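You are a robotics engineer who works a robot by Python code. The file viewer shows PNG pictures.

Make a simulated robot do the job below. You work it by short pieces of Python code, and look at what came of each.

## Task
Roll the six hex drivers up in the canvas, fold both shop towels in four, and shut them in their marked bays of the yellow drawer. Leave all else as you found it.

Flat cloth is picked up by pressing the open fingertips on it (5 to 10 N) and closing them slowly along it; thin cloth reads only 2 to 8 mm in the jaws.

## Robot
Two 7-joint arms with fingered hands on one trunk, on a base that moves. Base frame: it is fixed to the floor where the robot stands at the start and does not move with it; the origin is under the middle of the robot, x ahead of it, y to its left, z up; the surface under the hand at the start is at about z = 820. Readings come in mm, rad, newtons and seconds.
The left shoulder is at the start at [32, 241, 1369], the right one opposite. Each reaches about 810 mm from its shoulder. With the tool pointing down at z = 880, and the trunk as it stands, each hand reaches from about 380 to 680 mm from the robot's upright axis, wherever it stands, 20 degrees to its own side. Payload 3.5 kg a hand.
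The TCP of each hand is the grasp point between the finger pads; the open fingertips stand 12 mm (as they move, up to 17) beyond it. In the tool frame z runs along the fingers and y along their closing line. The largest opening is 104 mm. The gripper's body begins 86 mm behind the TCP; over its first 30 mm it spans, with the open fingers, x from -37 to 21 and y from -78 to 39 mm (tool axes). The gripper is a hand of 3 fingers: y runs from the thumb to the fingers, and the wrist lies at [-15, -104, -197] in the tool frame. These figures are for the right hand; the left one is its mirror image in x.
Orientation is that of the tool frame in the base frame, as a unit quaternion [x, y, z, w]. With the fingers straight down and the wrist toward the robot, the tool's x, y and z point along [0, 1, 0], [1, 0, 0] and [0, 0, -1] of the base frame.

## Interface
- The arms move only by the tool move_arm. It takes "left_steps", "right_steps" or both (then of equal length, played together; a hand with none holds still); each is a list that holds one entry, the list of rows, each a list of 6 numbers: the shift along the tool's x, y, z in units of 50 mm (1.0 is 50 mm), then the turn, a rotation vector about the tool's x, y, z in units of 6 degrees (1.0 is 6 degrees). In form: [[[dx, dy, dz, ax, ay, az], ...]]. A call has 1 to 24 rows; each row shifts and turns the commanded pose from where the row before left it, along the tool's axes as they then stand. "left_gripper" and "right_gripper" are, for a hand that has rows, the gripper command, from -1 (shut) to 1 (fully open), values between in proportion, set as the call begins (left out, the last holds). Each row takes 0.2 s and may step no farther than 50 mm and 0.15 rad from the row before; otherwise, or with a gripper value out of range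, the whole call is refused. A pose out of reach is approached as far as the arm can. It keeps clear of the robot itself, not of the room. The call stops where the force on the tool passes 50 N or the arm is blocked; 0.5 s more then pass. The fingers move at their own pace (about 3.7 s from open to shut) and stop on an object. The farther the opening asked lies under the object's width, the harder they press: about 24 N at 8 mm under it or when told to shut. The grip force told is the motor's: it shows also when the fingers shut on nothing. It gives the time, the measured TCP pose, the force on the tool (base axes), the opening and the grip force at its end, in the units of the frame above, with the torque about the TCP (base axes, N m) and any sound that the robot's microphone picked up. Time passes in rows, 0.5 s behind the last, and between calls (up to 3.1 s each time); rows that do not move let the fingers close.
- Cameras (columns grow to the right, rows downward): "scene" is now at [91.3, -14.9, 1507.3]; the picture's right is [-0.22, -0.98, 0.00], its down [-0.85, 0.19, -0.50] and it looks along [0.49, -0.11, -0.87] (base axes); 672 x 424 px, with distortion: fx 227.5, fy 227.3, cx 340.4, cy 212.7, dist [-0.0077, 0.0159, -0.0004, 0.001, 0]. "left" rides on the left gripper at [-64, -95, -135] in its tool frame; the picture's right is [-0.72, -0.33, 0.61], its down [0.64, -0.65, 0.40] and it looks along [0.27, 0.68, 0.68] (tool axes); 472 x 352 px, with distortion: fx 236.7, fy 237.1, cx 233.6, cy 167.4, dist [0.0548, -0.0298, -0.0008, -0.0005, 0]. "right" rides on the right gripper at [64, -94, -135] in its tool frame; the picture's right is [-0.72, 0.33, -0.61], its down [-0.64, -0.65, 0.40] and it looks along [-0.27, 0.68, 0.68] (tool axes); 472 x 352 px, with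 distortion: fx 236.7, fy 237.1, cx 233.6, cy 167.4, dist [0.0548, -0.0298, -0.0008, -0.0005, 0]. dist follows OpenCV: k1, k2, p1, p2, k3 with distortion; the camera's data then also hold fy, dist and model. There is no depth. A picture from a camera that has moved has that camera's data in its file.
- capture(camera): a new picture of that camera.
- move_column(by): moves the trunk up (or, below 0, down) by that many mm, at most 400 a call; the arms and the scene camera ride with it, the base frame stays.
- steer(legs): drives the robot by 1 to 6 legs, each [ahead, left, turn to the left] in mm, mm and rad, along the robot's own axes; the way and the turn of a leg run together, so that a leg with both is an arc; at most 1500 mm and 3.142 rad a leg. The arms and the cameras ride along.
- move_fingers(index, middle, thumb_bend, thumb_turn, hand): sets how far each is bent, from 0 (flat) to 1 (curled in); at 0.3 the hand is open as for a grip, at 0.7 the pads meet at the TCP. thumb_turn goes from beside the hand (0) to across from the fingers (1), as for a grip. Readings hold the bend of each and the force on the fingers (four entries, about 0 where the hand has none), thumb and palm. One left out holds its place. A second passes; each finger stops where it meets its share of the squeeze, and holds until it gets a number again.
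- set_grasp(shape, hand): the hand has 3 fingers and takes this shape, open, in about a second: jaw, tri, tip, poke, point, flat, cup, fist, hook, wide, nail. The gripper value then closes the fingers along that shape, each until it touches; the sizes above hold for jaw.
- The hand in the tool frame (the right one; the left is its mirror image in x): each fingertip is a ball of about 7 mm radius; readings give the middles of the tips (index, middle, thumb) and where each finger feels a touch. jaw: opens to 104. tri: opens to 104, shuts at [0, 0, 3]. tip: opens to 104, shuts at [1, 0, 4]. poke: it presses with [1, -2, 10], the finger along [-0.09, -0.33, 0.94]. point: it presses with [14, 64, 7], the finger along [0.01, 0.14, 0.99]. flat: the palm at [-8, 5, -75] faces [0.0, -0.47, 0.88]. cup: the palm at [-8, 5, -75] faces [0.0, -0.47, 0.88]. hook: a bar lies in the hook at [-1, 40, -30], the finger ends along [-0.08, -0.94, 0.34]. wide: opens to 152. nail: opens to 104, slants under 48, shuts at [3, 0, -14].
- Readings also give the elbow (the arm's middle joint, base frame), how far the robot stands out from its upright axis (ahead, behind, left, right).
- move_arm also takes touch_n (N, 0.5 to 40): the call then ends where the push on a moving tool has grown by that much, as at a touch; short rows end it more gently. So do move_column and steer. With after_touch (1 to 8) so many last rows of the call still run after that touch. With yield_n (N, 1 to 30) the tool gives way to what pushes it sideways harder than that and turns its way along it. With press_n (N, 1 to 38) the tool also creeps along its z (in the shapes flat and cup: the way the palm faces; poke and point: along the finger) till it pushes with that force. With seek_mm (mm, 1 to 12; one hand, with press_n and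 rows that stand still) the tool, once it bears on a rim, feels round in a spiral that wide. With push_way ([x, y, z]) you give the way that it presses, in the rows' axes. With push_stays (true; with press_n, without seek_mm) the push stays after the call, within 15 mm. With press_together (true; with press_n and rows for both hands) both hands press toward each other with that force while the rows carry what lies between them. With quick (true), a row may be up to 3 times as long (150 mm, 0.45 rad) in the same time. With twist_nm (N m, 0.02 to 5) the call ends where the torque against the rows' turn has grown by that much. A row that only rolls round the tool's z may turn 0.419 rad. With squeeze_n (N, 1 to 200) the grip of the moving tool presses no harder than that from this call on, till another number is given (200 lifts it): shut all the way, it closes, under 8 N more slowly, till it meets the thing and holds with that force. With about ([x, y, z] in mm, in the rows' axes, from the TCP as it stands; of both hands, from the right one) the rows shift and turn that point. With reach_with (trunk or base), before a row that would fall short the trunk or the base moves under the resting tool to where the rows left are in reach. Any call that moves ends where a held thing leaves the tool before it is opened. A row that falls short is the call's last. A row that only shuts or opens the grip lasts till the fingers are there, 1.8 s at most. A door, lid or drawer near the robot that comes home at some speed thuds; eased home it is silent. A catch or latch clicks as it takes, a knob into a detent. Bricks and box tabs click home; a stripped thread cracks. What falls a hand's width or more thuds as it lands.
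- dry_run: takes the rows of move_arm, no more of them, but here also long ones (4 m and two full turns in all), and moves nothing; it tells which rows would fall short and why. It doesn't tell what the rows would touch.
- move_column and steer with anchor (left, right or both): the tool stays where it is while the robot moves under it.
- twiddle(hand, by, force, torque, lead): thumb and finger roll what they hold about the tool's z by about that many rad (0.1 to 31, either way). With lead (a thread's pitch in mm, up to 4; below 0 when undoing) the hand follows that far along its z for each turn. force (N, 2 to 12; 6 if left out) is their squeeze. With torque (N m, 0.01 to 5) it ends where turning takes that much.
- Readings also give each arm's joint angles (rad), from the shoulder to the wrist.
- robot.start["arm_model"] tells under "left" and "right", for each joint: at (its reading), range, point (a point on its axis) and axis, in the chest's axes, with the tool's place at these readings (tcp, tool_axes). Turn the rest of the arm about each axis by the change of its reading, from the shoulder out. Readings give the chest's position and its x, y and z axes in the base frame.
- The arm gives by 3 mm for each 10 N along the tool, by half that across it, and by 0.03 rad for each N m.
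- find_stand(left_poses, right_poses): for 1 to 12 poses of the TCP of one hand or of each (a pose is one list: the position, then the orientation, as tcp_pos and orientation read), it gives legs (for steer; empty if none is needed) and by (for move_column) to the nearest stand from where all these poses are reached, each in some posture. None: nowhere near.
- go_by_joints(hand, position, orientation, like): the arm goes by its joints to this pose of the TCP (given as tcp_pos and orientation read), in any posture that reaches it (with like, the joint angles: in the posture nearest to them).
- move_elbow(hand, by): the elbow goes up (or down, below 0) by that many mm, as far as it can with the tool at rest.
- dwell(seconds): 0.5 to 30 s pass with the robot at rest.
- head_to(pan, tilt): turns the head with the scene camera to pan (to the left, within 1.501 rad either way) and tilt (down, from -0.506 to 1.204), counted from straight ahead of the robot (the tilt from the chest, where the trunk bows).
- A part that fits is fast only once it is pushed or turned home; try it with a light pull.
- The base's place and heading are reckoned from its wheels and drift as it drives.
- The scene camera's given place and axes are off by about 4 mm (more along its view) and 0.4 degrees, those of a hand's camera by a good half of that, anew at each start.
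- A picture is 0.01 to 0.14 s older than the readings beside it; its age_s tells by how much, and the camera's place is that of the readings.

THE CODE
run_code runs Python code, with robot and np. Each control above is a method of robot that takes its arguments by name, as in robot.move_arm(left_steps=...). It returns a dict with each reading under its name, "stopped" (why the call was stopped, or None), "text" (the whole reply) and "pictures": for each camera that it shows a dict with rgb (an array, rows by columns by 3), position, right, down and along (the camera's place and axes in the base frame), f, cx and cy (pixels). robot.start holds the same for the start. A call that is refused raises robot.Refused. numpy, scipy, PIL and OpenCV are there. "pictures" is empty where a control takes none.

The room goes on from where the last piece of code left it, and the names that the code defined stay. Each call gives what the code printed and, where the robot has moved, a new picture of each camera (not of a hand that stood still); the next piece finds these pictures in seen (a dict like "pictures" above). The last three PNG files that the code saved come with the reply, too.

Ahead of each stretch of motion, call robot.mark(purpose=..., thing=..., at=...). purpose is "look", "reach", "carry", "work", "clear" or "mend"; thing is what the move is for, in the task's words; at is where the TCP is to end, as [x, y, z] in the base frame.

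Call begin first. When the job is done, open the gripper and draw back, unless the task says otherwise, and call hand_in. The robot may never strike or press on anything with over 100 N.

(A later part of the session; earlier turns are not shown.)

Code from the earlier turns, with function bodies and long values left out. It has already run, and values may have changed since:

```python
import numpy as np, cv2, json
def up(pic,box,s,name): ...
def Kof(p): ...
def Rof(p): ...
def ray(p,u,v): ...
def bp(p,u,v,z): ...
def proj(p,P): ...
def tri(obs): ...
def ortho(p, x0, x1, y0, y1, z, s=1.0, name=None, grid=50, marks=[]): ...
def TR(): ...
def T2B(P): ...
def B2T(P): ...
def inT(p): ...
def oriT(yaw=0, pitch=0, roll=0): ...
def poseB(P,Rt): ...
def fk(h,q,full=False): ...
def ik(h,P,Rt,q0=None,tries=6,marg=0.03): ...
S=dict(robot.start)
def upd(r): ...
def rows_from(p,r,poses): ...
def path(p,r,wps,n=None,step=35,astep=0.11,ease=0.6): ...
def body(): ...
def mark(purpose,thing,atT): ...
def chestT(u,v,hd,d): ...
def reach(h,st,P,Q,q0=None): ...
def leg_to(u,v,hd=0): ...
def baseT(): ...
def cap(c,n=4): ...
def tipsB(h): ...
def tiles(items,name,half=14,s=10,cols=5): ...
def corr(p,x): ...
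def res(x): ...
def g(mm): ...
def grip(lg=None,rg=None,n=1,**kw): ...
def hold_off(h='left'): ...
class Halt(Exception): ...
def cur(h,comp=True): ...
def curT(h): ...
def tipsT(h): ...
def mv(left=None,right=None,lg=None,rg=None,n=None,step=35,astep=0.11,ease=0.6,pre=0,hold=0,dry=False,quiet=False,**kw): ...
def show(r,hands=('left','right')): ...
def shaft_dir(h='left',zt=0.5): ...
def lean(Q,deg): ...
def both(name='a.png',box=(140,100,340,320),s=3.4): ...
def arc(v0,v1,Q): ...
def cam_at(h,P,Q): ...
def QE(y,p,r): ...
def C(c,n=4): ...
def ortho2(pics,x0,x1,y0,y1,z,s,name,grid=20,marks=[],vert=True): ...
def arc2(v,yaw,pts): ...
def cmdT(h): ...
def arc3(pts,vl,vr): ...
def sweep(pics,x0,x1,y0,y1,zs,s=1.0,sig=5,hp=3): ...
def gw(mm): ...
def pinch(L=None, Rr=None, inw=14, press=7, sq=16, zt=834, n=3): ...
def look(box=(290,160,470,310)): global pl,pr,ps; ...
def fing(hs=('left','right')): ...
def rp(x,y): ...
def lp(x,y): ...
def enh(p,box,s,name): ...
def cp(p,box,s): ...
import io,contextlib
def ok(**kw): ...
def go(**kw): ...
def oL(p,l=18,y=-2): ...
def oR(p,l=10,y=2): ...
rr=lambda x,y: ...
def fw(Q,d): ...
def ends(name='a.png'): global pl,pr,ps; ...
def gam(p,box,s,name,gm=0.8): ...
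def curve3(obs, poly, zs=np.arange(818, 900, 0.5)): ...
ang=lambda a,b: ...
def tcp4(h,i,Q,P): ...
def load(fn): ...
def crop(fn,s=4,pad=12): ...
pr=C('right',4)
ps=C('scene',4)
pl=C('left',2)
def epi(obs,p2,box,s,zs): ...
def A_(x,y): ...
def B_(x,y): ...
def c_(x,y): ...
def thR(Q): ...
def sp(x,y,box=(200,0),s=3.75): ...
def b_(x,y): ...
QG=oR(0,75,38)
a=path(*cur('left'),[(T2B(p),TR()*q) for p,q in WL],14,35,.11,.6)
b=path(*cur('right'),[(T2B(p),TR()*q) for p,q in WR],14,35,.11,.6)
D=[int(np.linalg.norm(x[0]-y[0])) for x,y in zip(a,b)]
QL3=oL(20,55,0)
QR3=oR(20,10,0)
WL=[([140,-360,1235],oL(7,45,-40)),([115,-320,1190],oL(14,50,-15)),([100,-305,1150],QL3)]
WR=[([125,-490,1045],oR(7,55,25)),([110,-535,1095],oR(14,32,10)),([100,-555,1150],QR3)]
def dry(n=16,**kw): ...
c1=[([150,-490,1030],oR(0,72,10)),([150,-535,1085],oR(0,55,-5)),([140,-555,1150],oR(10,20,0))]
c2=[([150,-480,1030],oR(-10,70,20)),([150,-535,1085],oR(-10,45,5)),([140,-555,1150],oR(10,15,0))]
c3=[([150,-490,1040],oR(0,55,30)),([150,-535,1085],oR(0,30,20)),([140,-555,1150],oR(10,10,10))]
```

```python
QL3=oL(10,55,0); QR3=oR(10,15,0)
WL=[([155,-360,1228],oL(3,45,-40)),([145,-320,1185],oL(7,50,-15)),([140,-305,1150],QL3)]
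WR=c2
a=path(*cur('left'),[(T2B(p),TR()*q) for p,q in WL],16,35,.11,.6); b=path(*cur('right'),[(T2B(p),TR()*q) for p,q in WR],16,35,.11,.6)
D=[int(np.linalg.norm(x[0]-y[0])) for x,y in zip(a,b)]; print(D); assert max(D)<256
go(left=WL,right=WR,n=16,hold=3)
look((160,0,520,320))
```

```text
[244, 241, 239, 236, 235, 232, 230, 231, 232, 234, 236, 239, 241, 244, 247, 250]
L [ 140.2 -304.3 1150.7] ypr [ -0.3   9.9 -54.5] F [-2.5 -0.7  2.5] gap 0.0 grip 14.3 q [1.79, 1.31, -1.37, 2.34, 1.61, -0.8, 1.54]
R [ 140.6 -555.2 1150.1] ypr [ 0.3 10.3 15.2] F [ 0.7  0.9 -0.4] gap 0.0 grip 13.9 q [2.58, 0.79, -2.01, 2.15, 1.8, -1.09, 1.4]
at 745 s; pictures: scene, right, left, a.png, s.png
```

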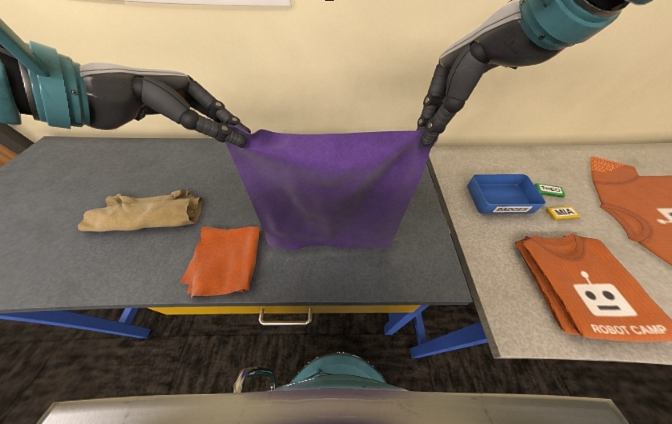

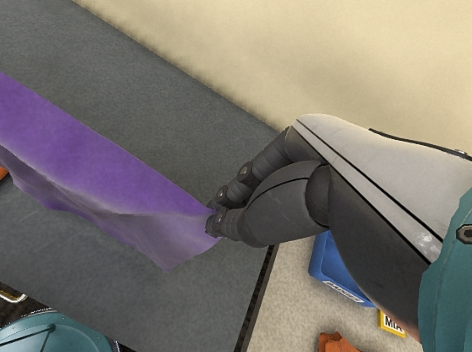

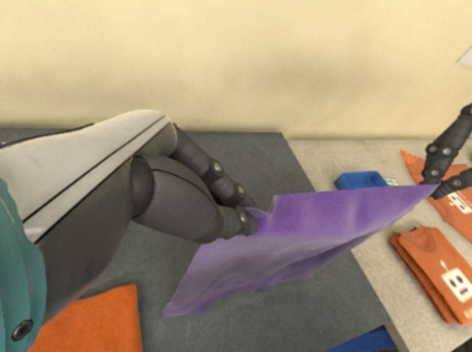

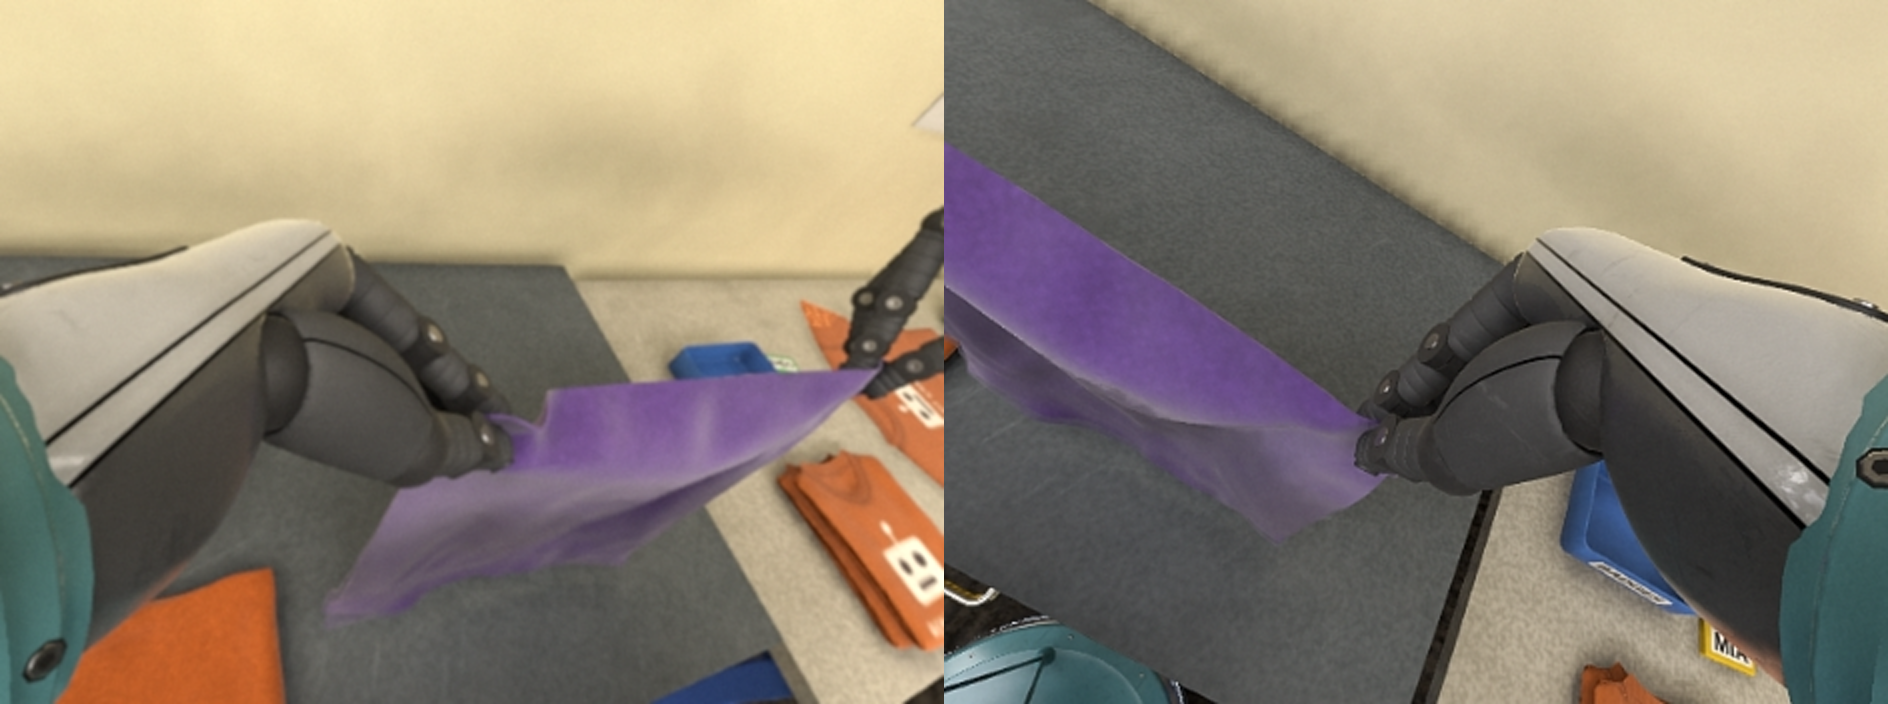

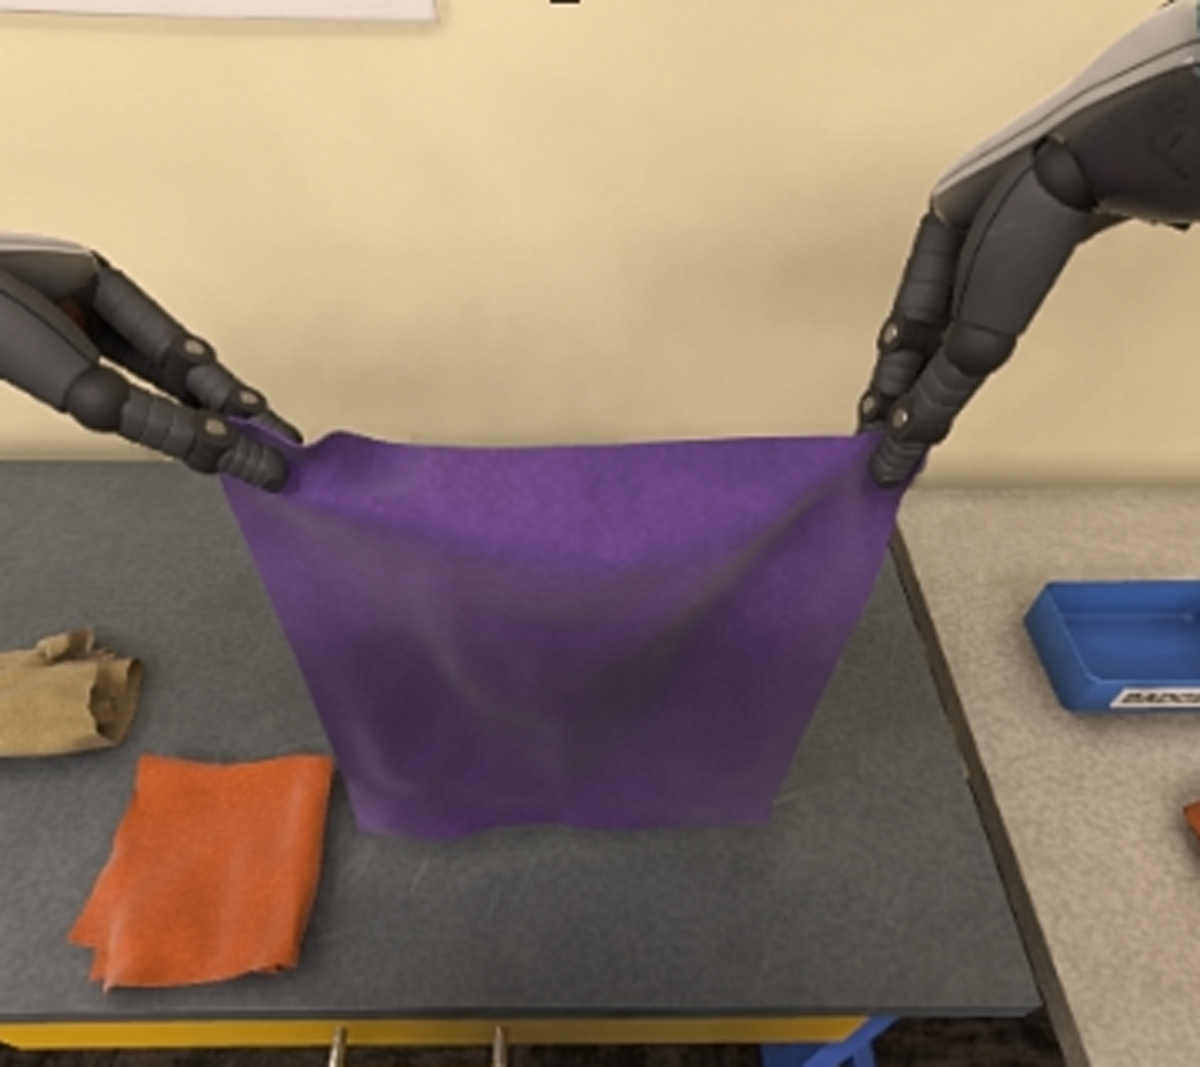

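```python
look((160,0,520,320))
def sp(x,y,box=(160,0),s=1200/360): return (ps,box[0]+(x+.5)/s-.5,box[1]+(y+.5)/s-.5)
print(tri([sp(360,831),lp(327,618)]),tri([sp(769,822),rp(1278,541),lp(622,563)]))
for d in (170,100):
  for P,p in (([230,0,1130],10),([150,0,1040],0),([70,0,965],10),([190,0,850],25),([230,0,850],25),([110,0,965],0)):
    print(d,P,p,reach('left',(-274,-430,0,d),[P[0],-305,P[2]],oL(p,50,0))[0].round(1),reach('right',(-274,-430,0,d),[P[0],-557,P[2]],oR(p,15,0))[0].round(1))
```

```text
(array([ 136.1, -268.1,  833.1]), [[2.3, -2.6], [-2.8, 5.6]]) (array([ 119.8, -556.4,  854.2]), [[-1.3, 1.3], [-0.4, 1.6], [0.3, -3.1]])
170 [230, 0, 1130] 10 0.0 0.0
170 [150, 0, 1040] 0 0.0 0.0
170 [70, 0, 965] 10 17.2 23.1
170 [190, 0, 850] 25 0.0 0.0
170 [230, 0, 850] 25 0.0 0.0
170 [110, 0, 965] 0 0.8 18.5
100 [230, 0, 1130] 10 0.0 0.0
100 [150, 0, 1040] 0 0.0 0.0
100 [70, 0, 965] 10 0.0 2.9
100 [190, 0, 850] 25 0.0 0.0
100 [230, 0, 850] 25 0.0 0.0
100 [110, 0, 965] 0 0.0 0.0
at 747 s; pictures: a.png, s.png
```

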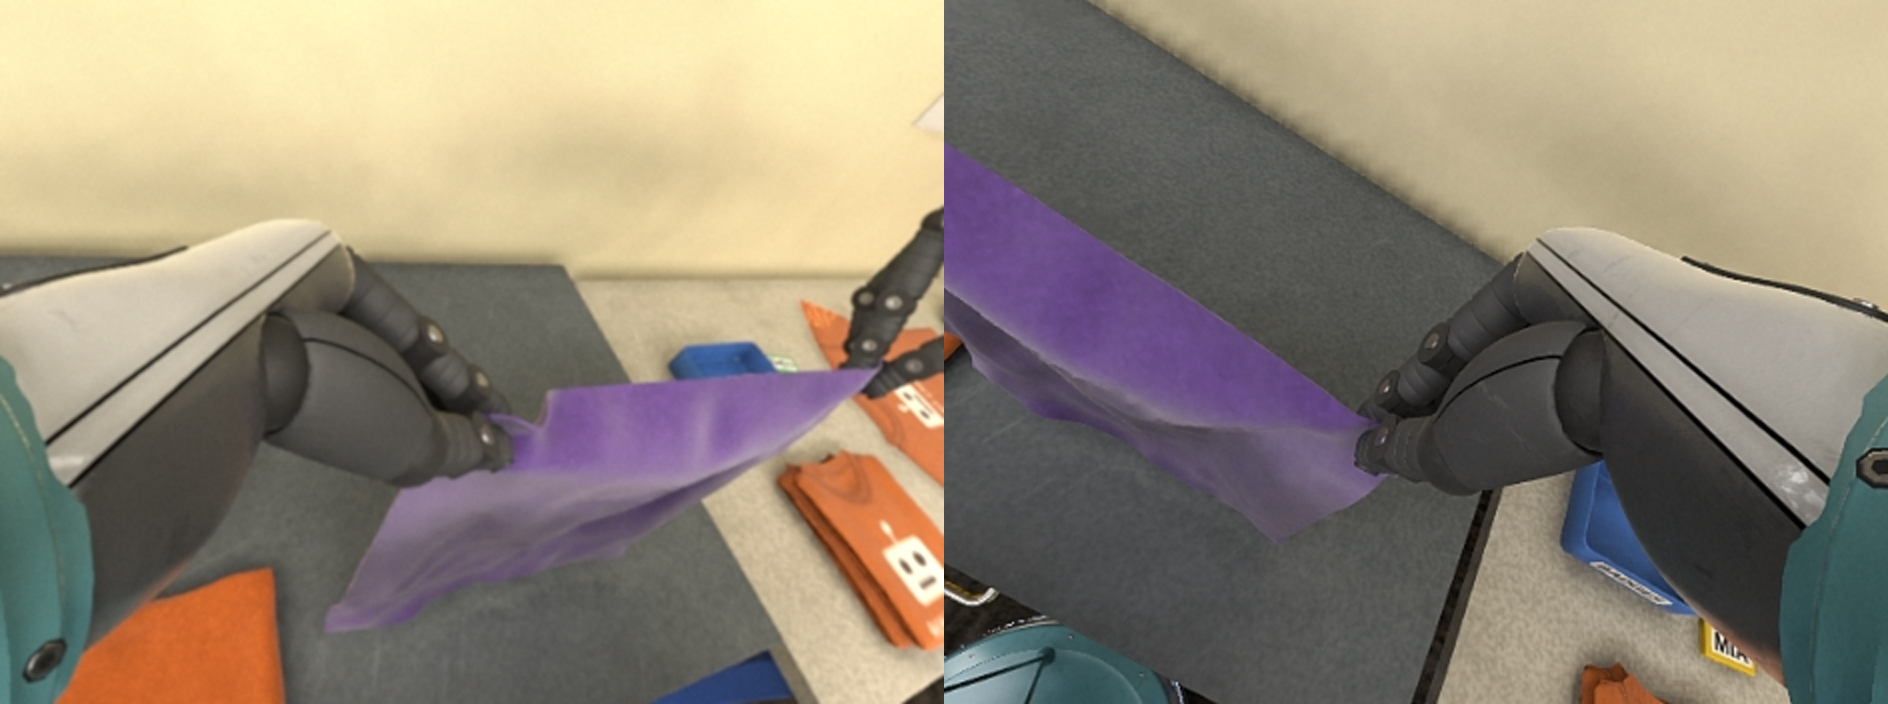

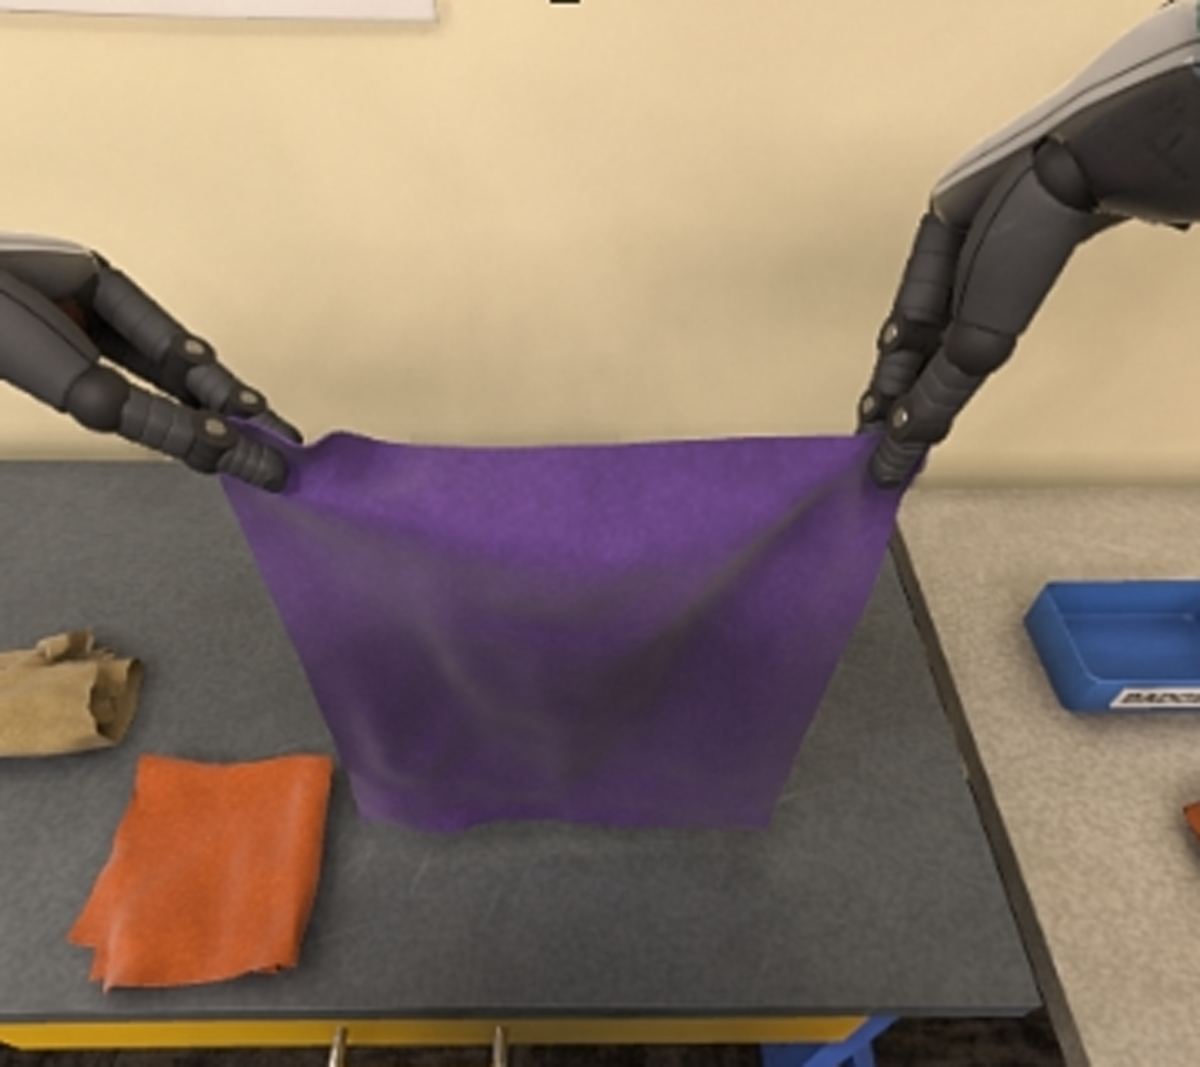

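```python
vl,vr=-304,-558
pts=[(148,1128,12),(190,1117,15),(240,1082,18),(295,1020,15),(325,975,10)]
mark('work','purple shop towel',[325,vr,975])
go(left=[([u,vl,z],oL(p,55,0)) for u,z,p in pts],right=[([u,vr,z],oR(p,15,0)) for u,z,p in pts],n=16,ease=0.4)
look((200,100,480,310))
```

```text
L [ 325.1 -304.6  975.5] ypr [  0.4   9.8 -55.3] F [-2.2 -1.3  1.9] gap 0.0 grip 13.5 q [1.4, 0.85, -1.46, 1.52, 1.78, -0.5, 0.84]
R [ 325.4 -559.1  975.8] ypr [-0.  10.  14.8] F [0.2 0.7 0.5] gap 0.0 grip 14.0 q [2.02, 0.5, -2.13, 1.48, 1.61, -0.75, 1.1]
at 752 s; pictures: scene, right, left, a.png, s.png
```

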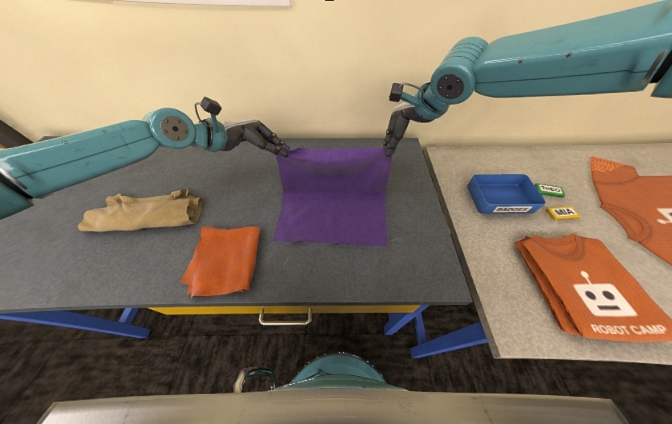

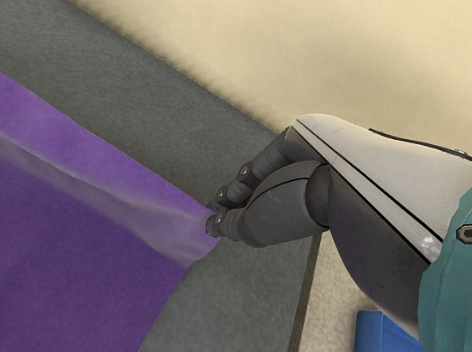

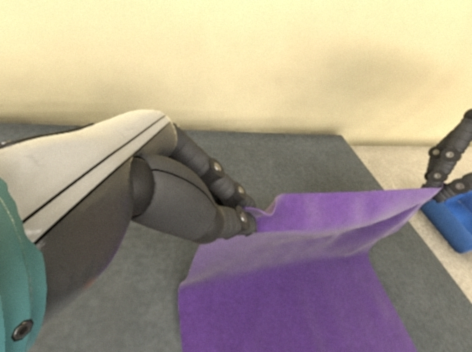

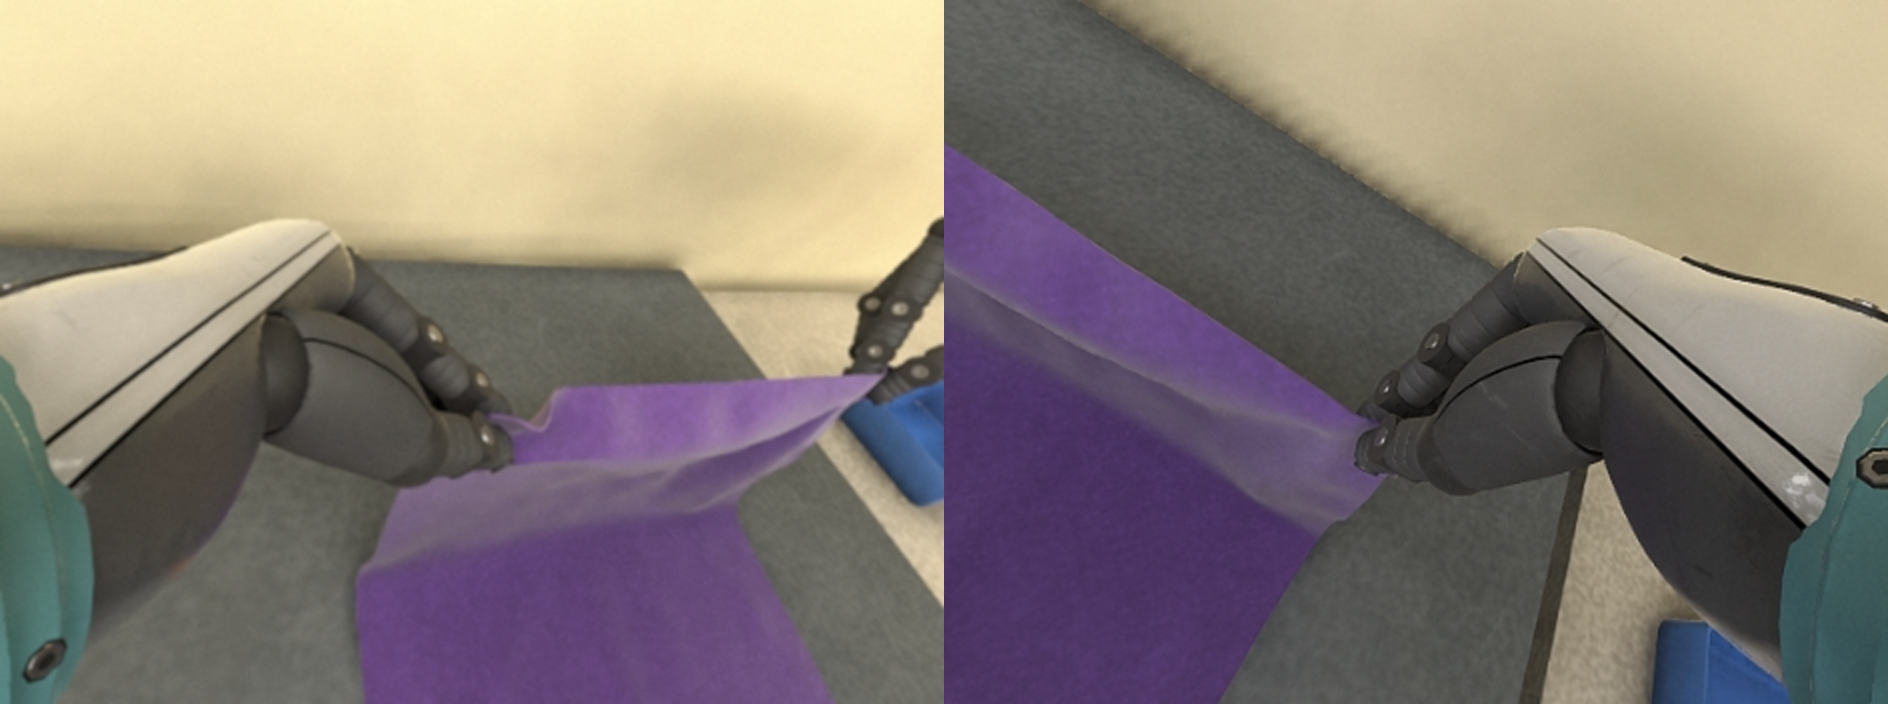

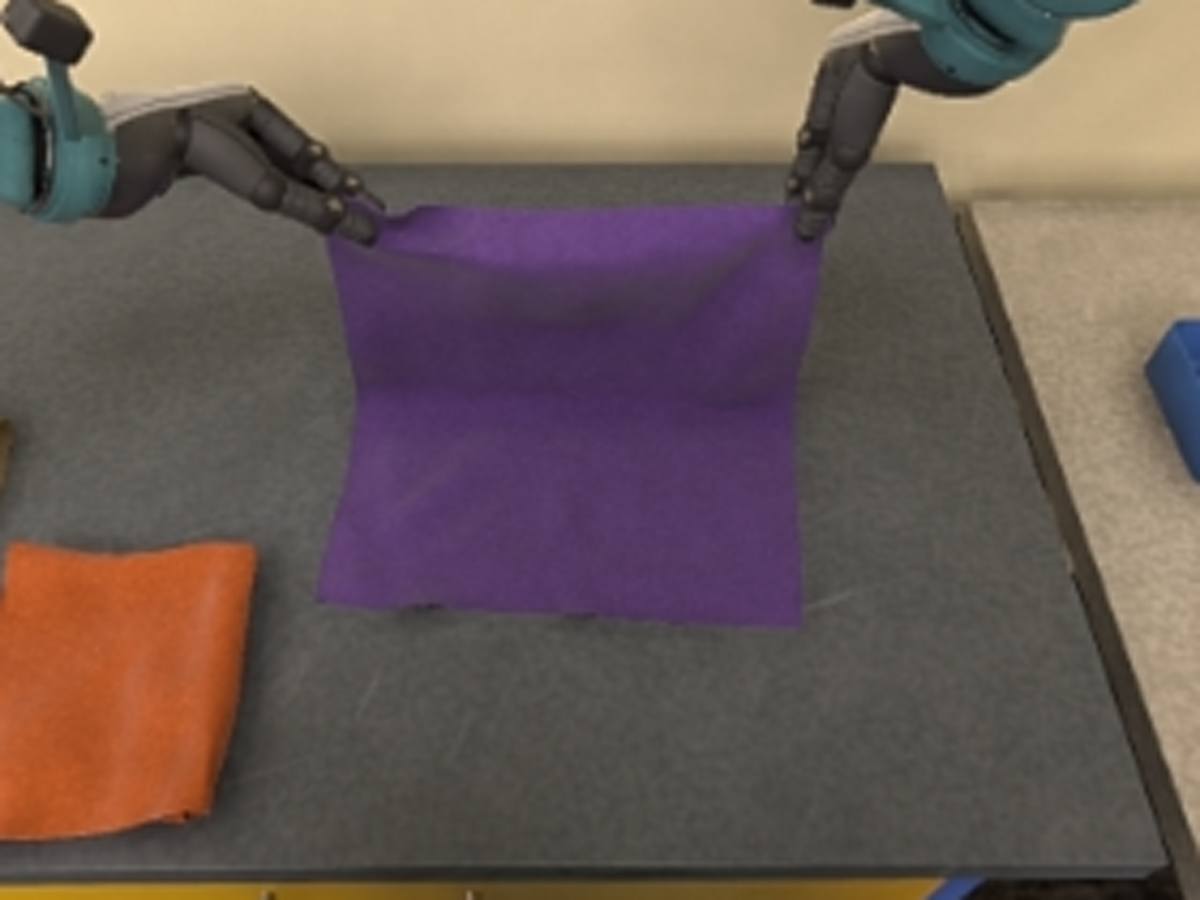

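```python
def sp(x,y,box=(200,100),s=1200/280): return (ps,box[0]+(x+.5)/s-.5,box[1]+(y+.5)/s-.5)
cL=bp(*sp(318,601),823); cR=bp(*sp(801,626),823); print(cL,cR,np.linalg.norm(cL-cR))
print(bp(*sp(348,470),823),bp(*sp(797,480),823))
print(tri([sp(358,390),lp(358,573)]),tri([sp(795,400),lp(738,505),rp(1322,535)]))
gam(pl,(190,160,310,280),7,'b.png',0.7); gam(pr,(170,170,290,290),7,'c.png',0.7); gam(ps,(255,125,405,175),9,'d.png',0.7)
```

```text
[ 159.8 -271.4  823. ] [ 141.  -558.4  823. ] 287.62825877267426
[ 257.6 -275.3  823. ] [ 247.4 -569.4  823. ]
(array([ 314.4, -277. ,  837.7]), [[-0.0, 0.0], [0.0, -0.0]]) (array([ 305. , -572.8,  832.3]), [[-0.3, 0.8], [0.3, -2.1], [-0.6, 0.6]])
at 752 s; pictures: b.png, c.png, d.png
```

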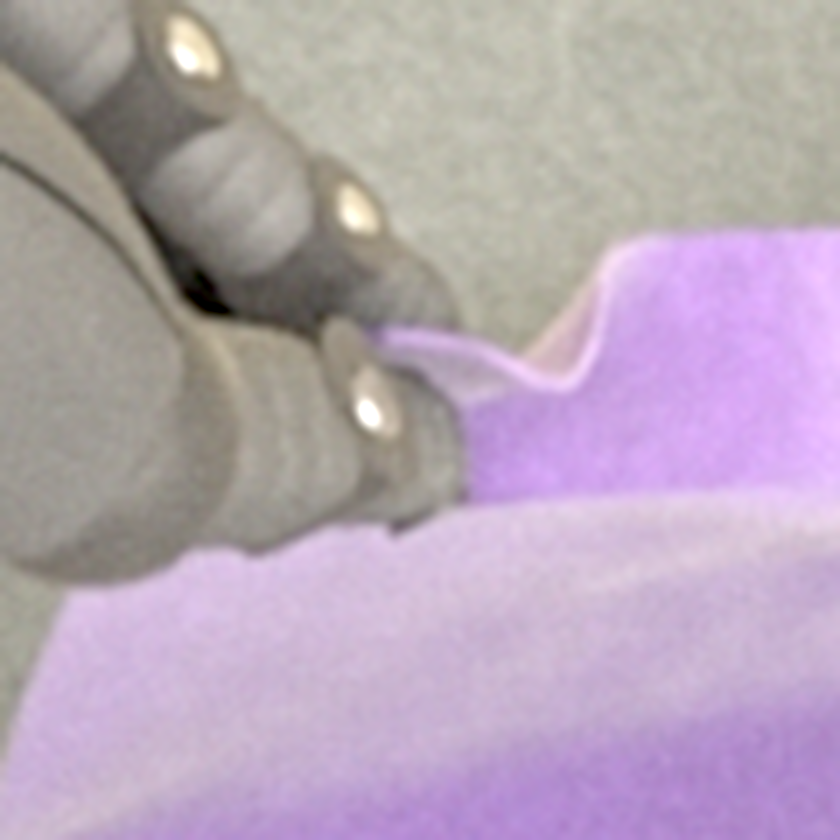

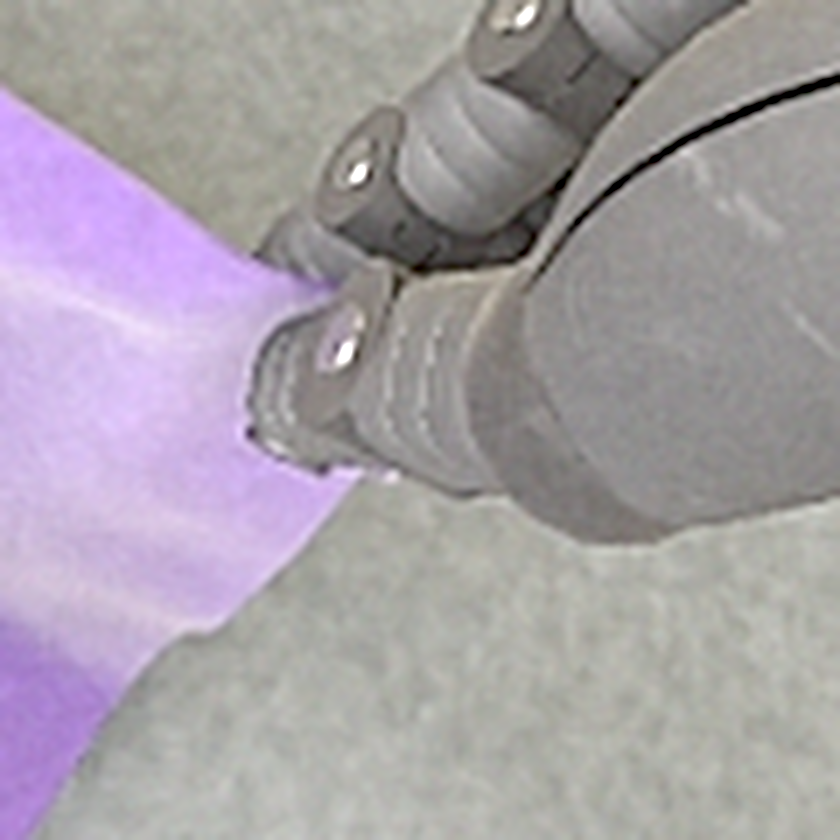

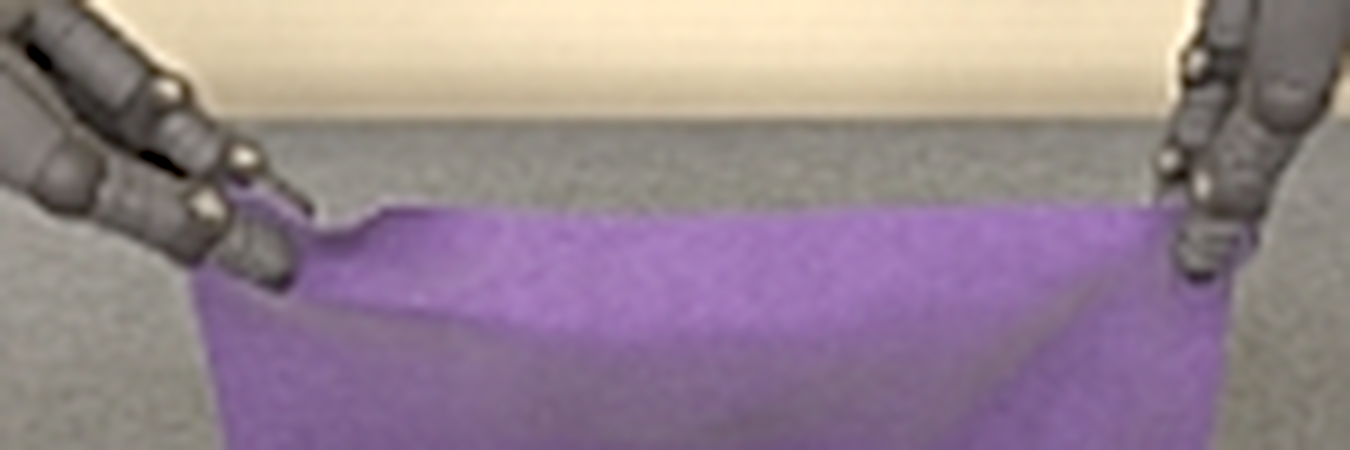

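```python
WL=[([290,-304,962],oL(3,53,-1)),([245,-302,940],oL(-5,50,-2)),([208,-300,902],oL(-13,47,-3)),([191,-299,862],oL(-20,45,-4))]
WR=[([276,-557,966],oR(3,15,-1)),([225,-554,944],oR(-5,15,-2)),([185,-551,904],oR(-13,15,-3)),([166,-550,860],oR(-20,15,-4))]
mark('work','purple shop towel',[166,-550,860])
go(left=WL,right=WR,n=14,ease=0.6)
look((200,130,480,310))
ortho2([ps],100,360,-620,-220,826,3,'b.png')
```

```text
L [ 190.4 -298.9  862.6] ypr [ -4.4 -19.8 -45. ] F [-0.9 -0.9  1.2] gap 0.0 grip 14.2 q [0.42, 0.99, -0.89, 1.98, 0.14, -0.18, 1.5]
R [ 166.3 -549.9  859.4] ypr [ -4.3 -20.3  15. ] F [0.8 1.1 0.5] gap 0.0 grip 14.3 q [1.5, 0.7, -2.19, 2.28, -0.15, -1.39, 2.24]
at 756 s; pictures: scene, right, left, a.png, s.png, b.png
```

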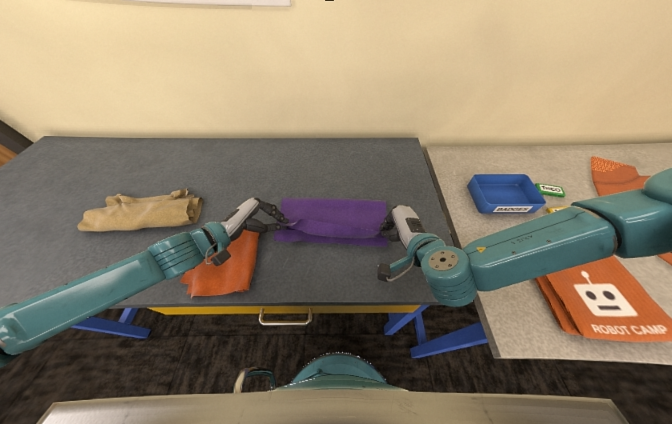

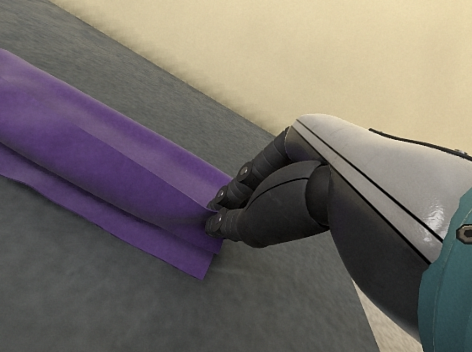

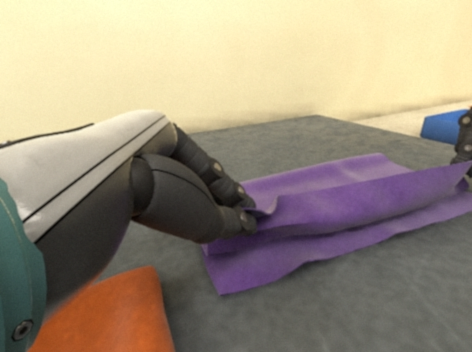

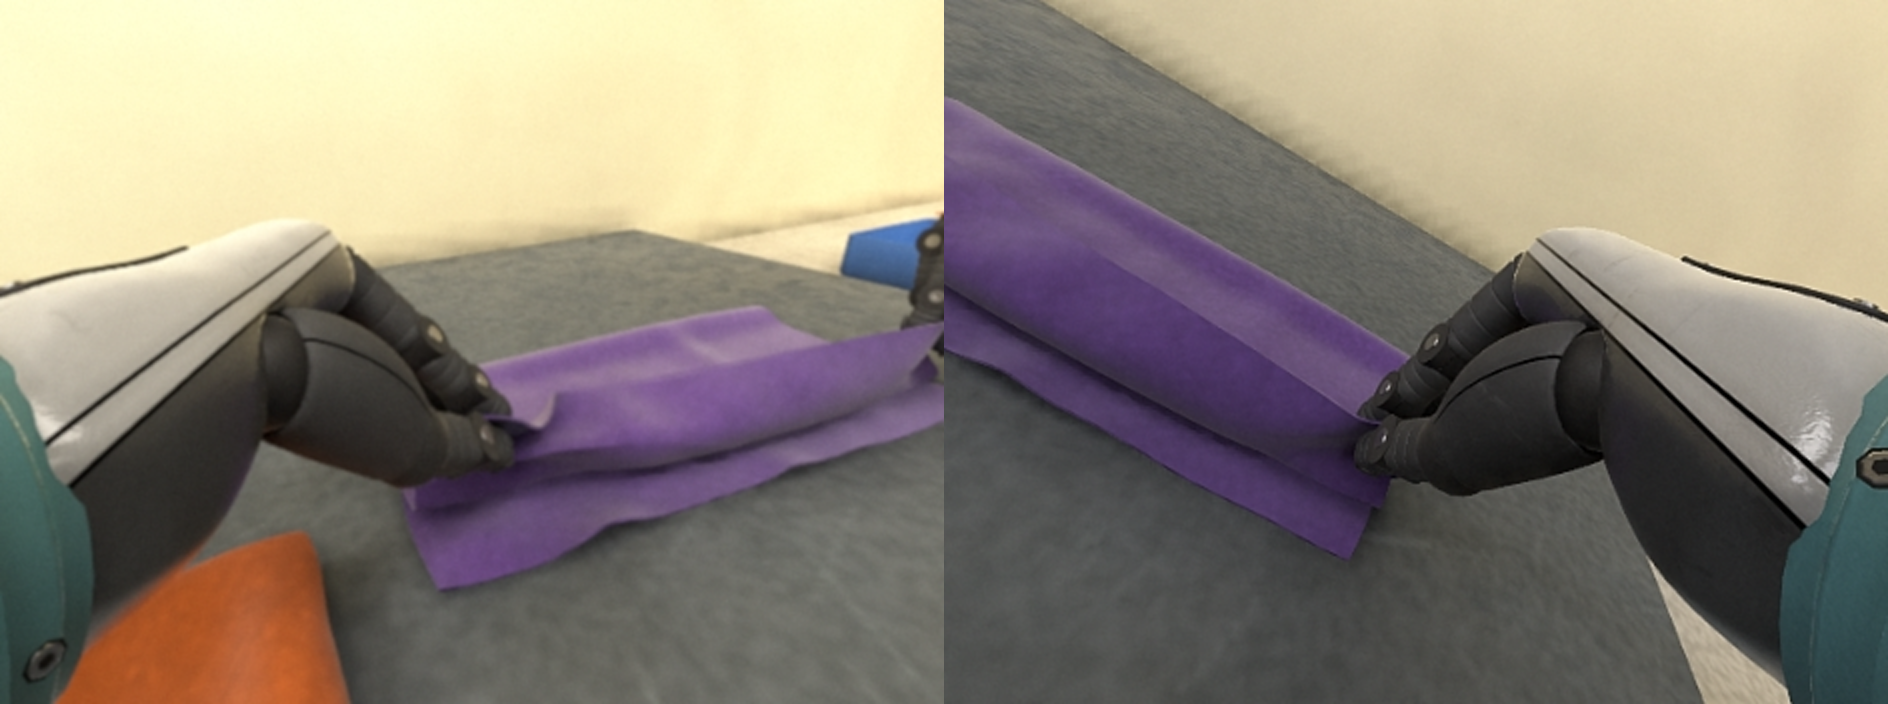

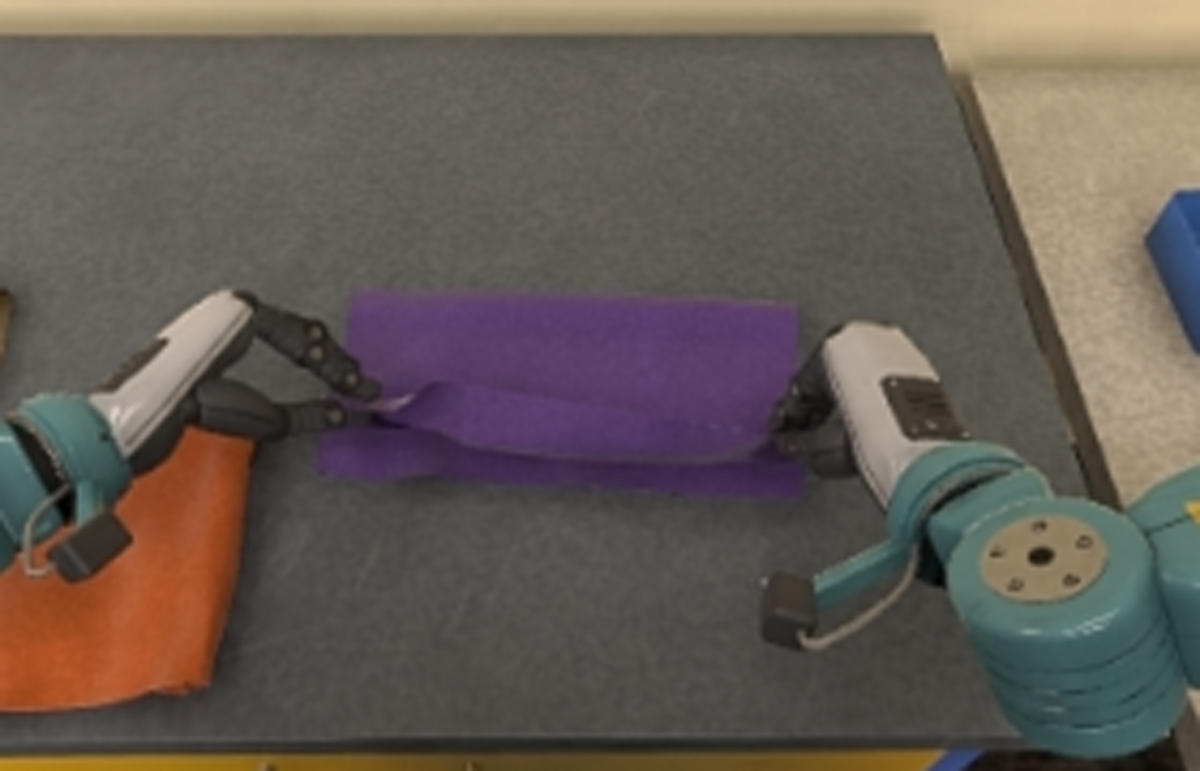

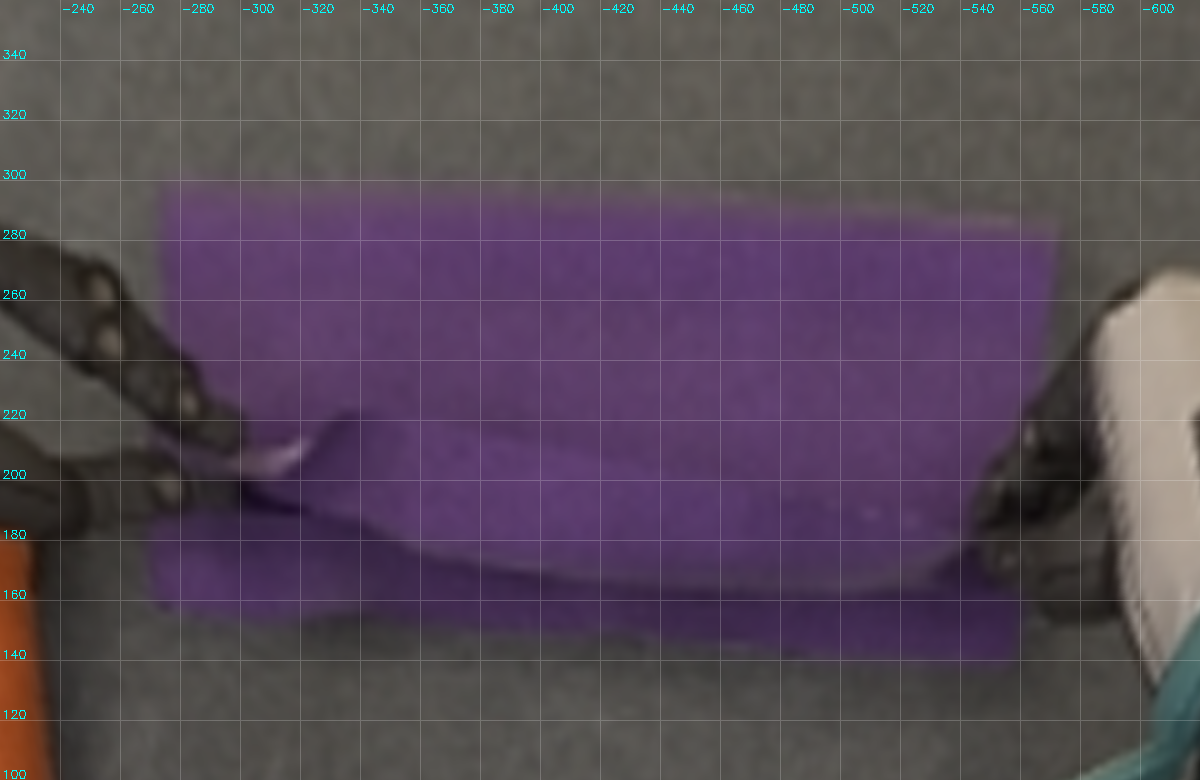

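```python
mark('mend','purple shop towel',[305,-558,965])
go(left=[([255,-301,920],oL(-10,52,-3)),([325,-304,963],oL(-5,58,-3))],right=[([235,-554,922],oR(-10,12,-3)),([306,-560,968],oR(-5,10,-3))],n=8,quiet=True)
mark('work','purple shop towel',[170,-552,852])
go(left=[([275,-302,905],oL(-15,57,-4)),([225,-300,866],oL(-22,55,-4)),([196,-298,854],oL(-24,55,-4))],right=[([254,-558,908],oR(-15,10,-4)),([202,-556,866],oR(-25,10,-4)),([171,-553,850],oR(-30,10,-4))],n=12)
look((200,130,480,310))
ortho2([ps],100,360,-620,-220,826,3,'b.png')
```

```text
L [ 195.2 -298.   854.5] ypr [ -4.1 -23.8 -55.3] F [-0.5 -0.4  1.2] gap 0.0 grip 13.7 q [0.57, 0.99, -1.13, 1.78, 0.89, 0.24, 0.86]
R [ 170.4 -552.4  851.6] ypr [ -3.9 -29.8   9.8] F [ 0.8  1.1 -0.1] gap 0.0 grip 13.8 q [1.36, 0.63, -2.17, 2.22, -0.33, -1.58, 2.17]
at 762 s; pictures: scene, right, left, a.png, s.png, b.png
```

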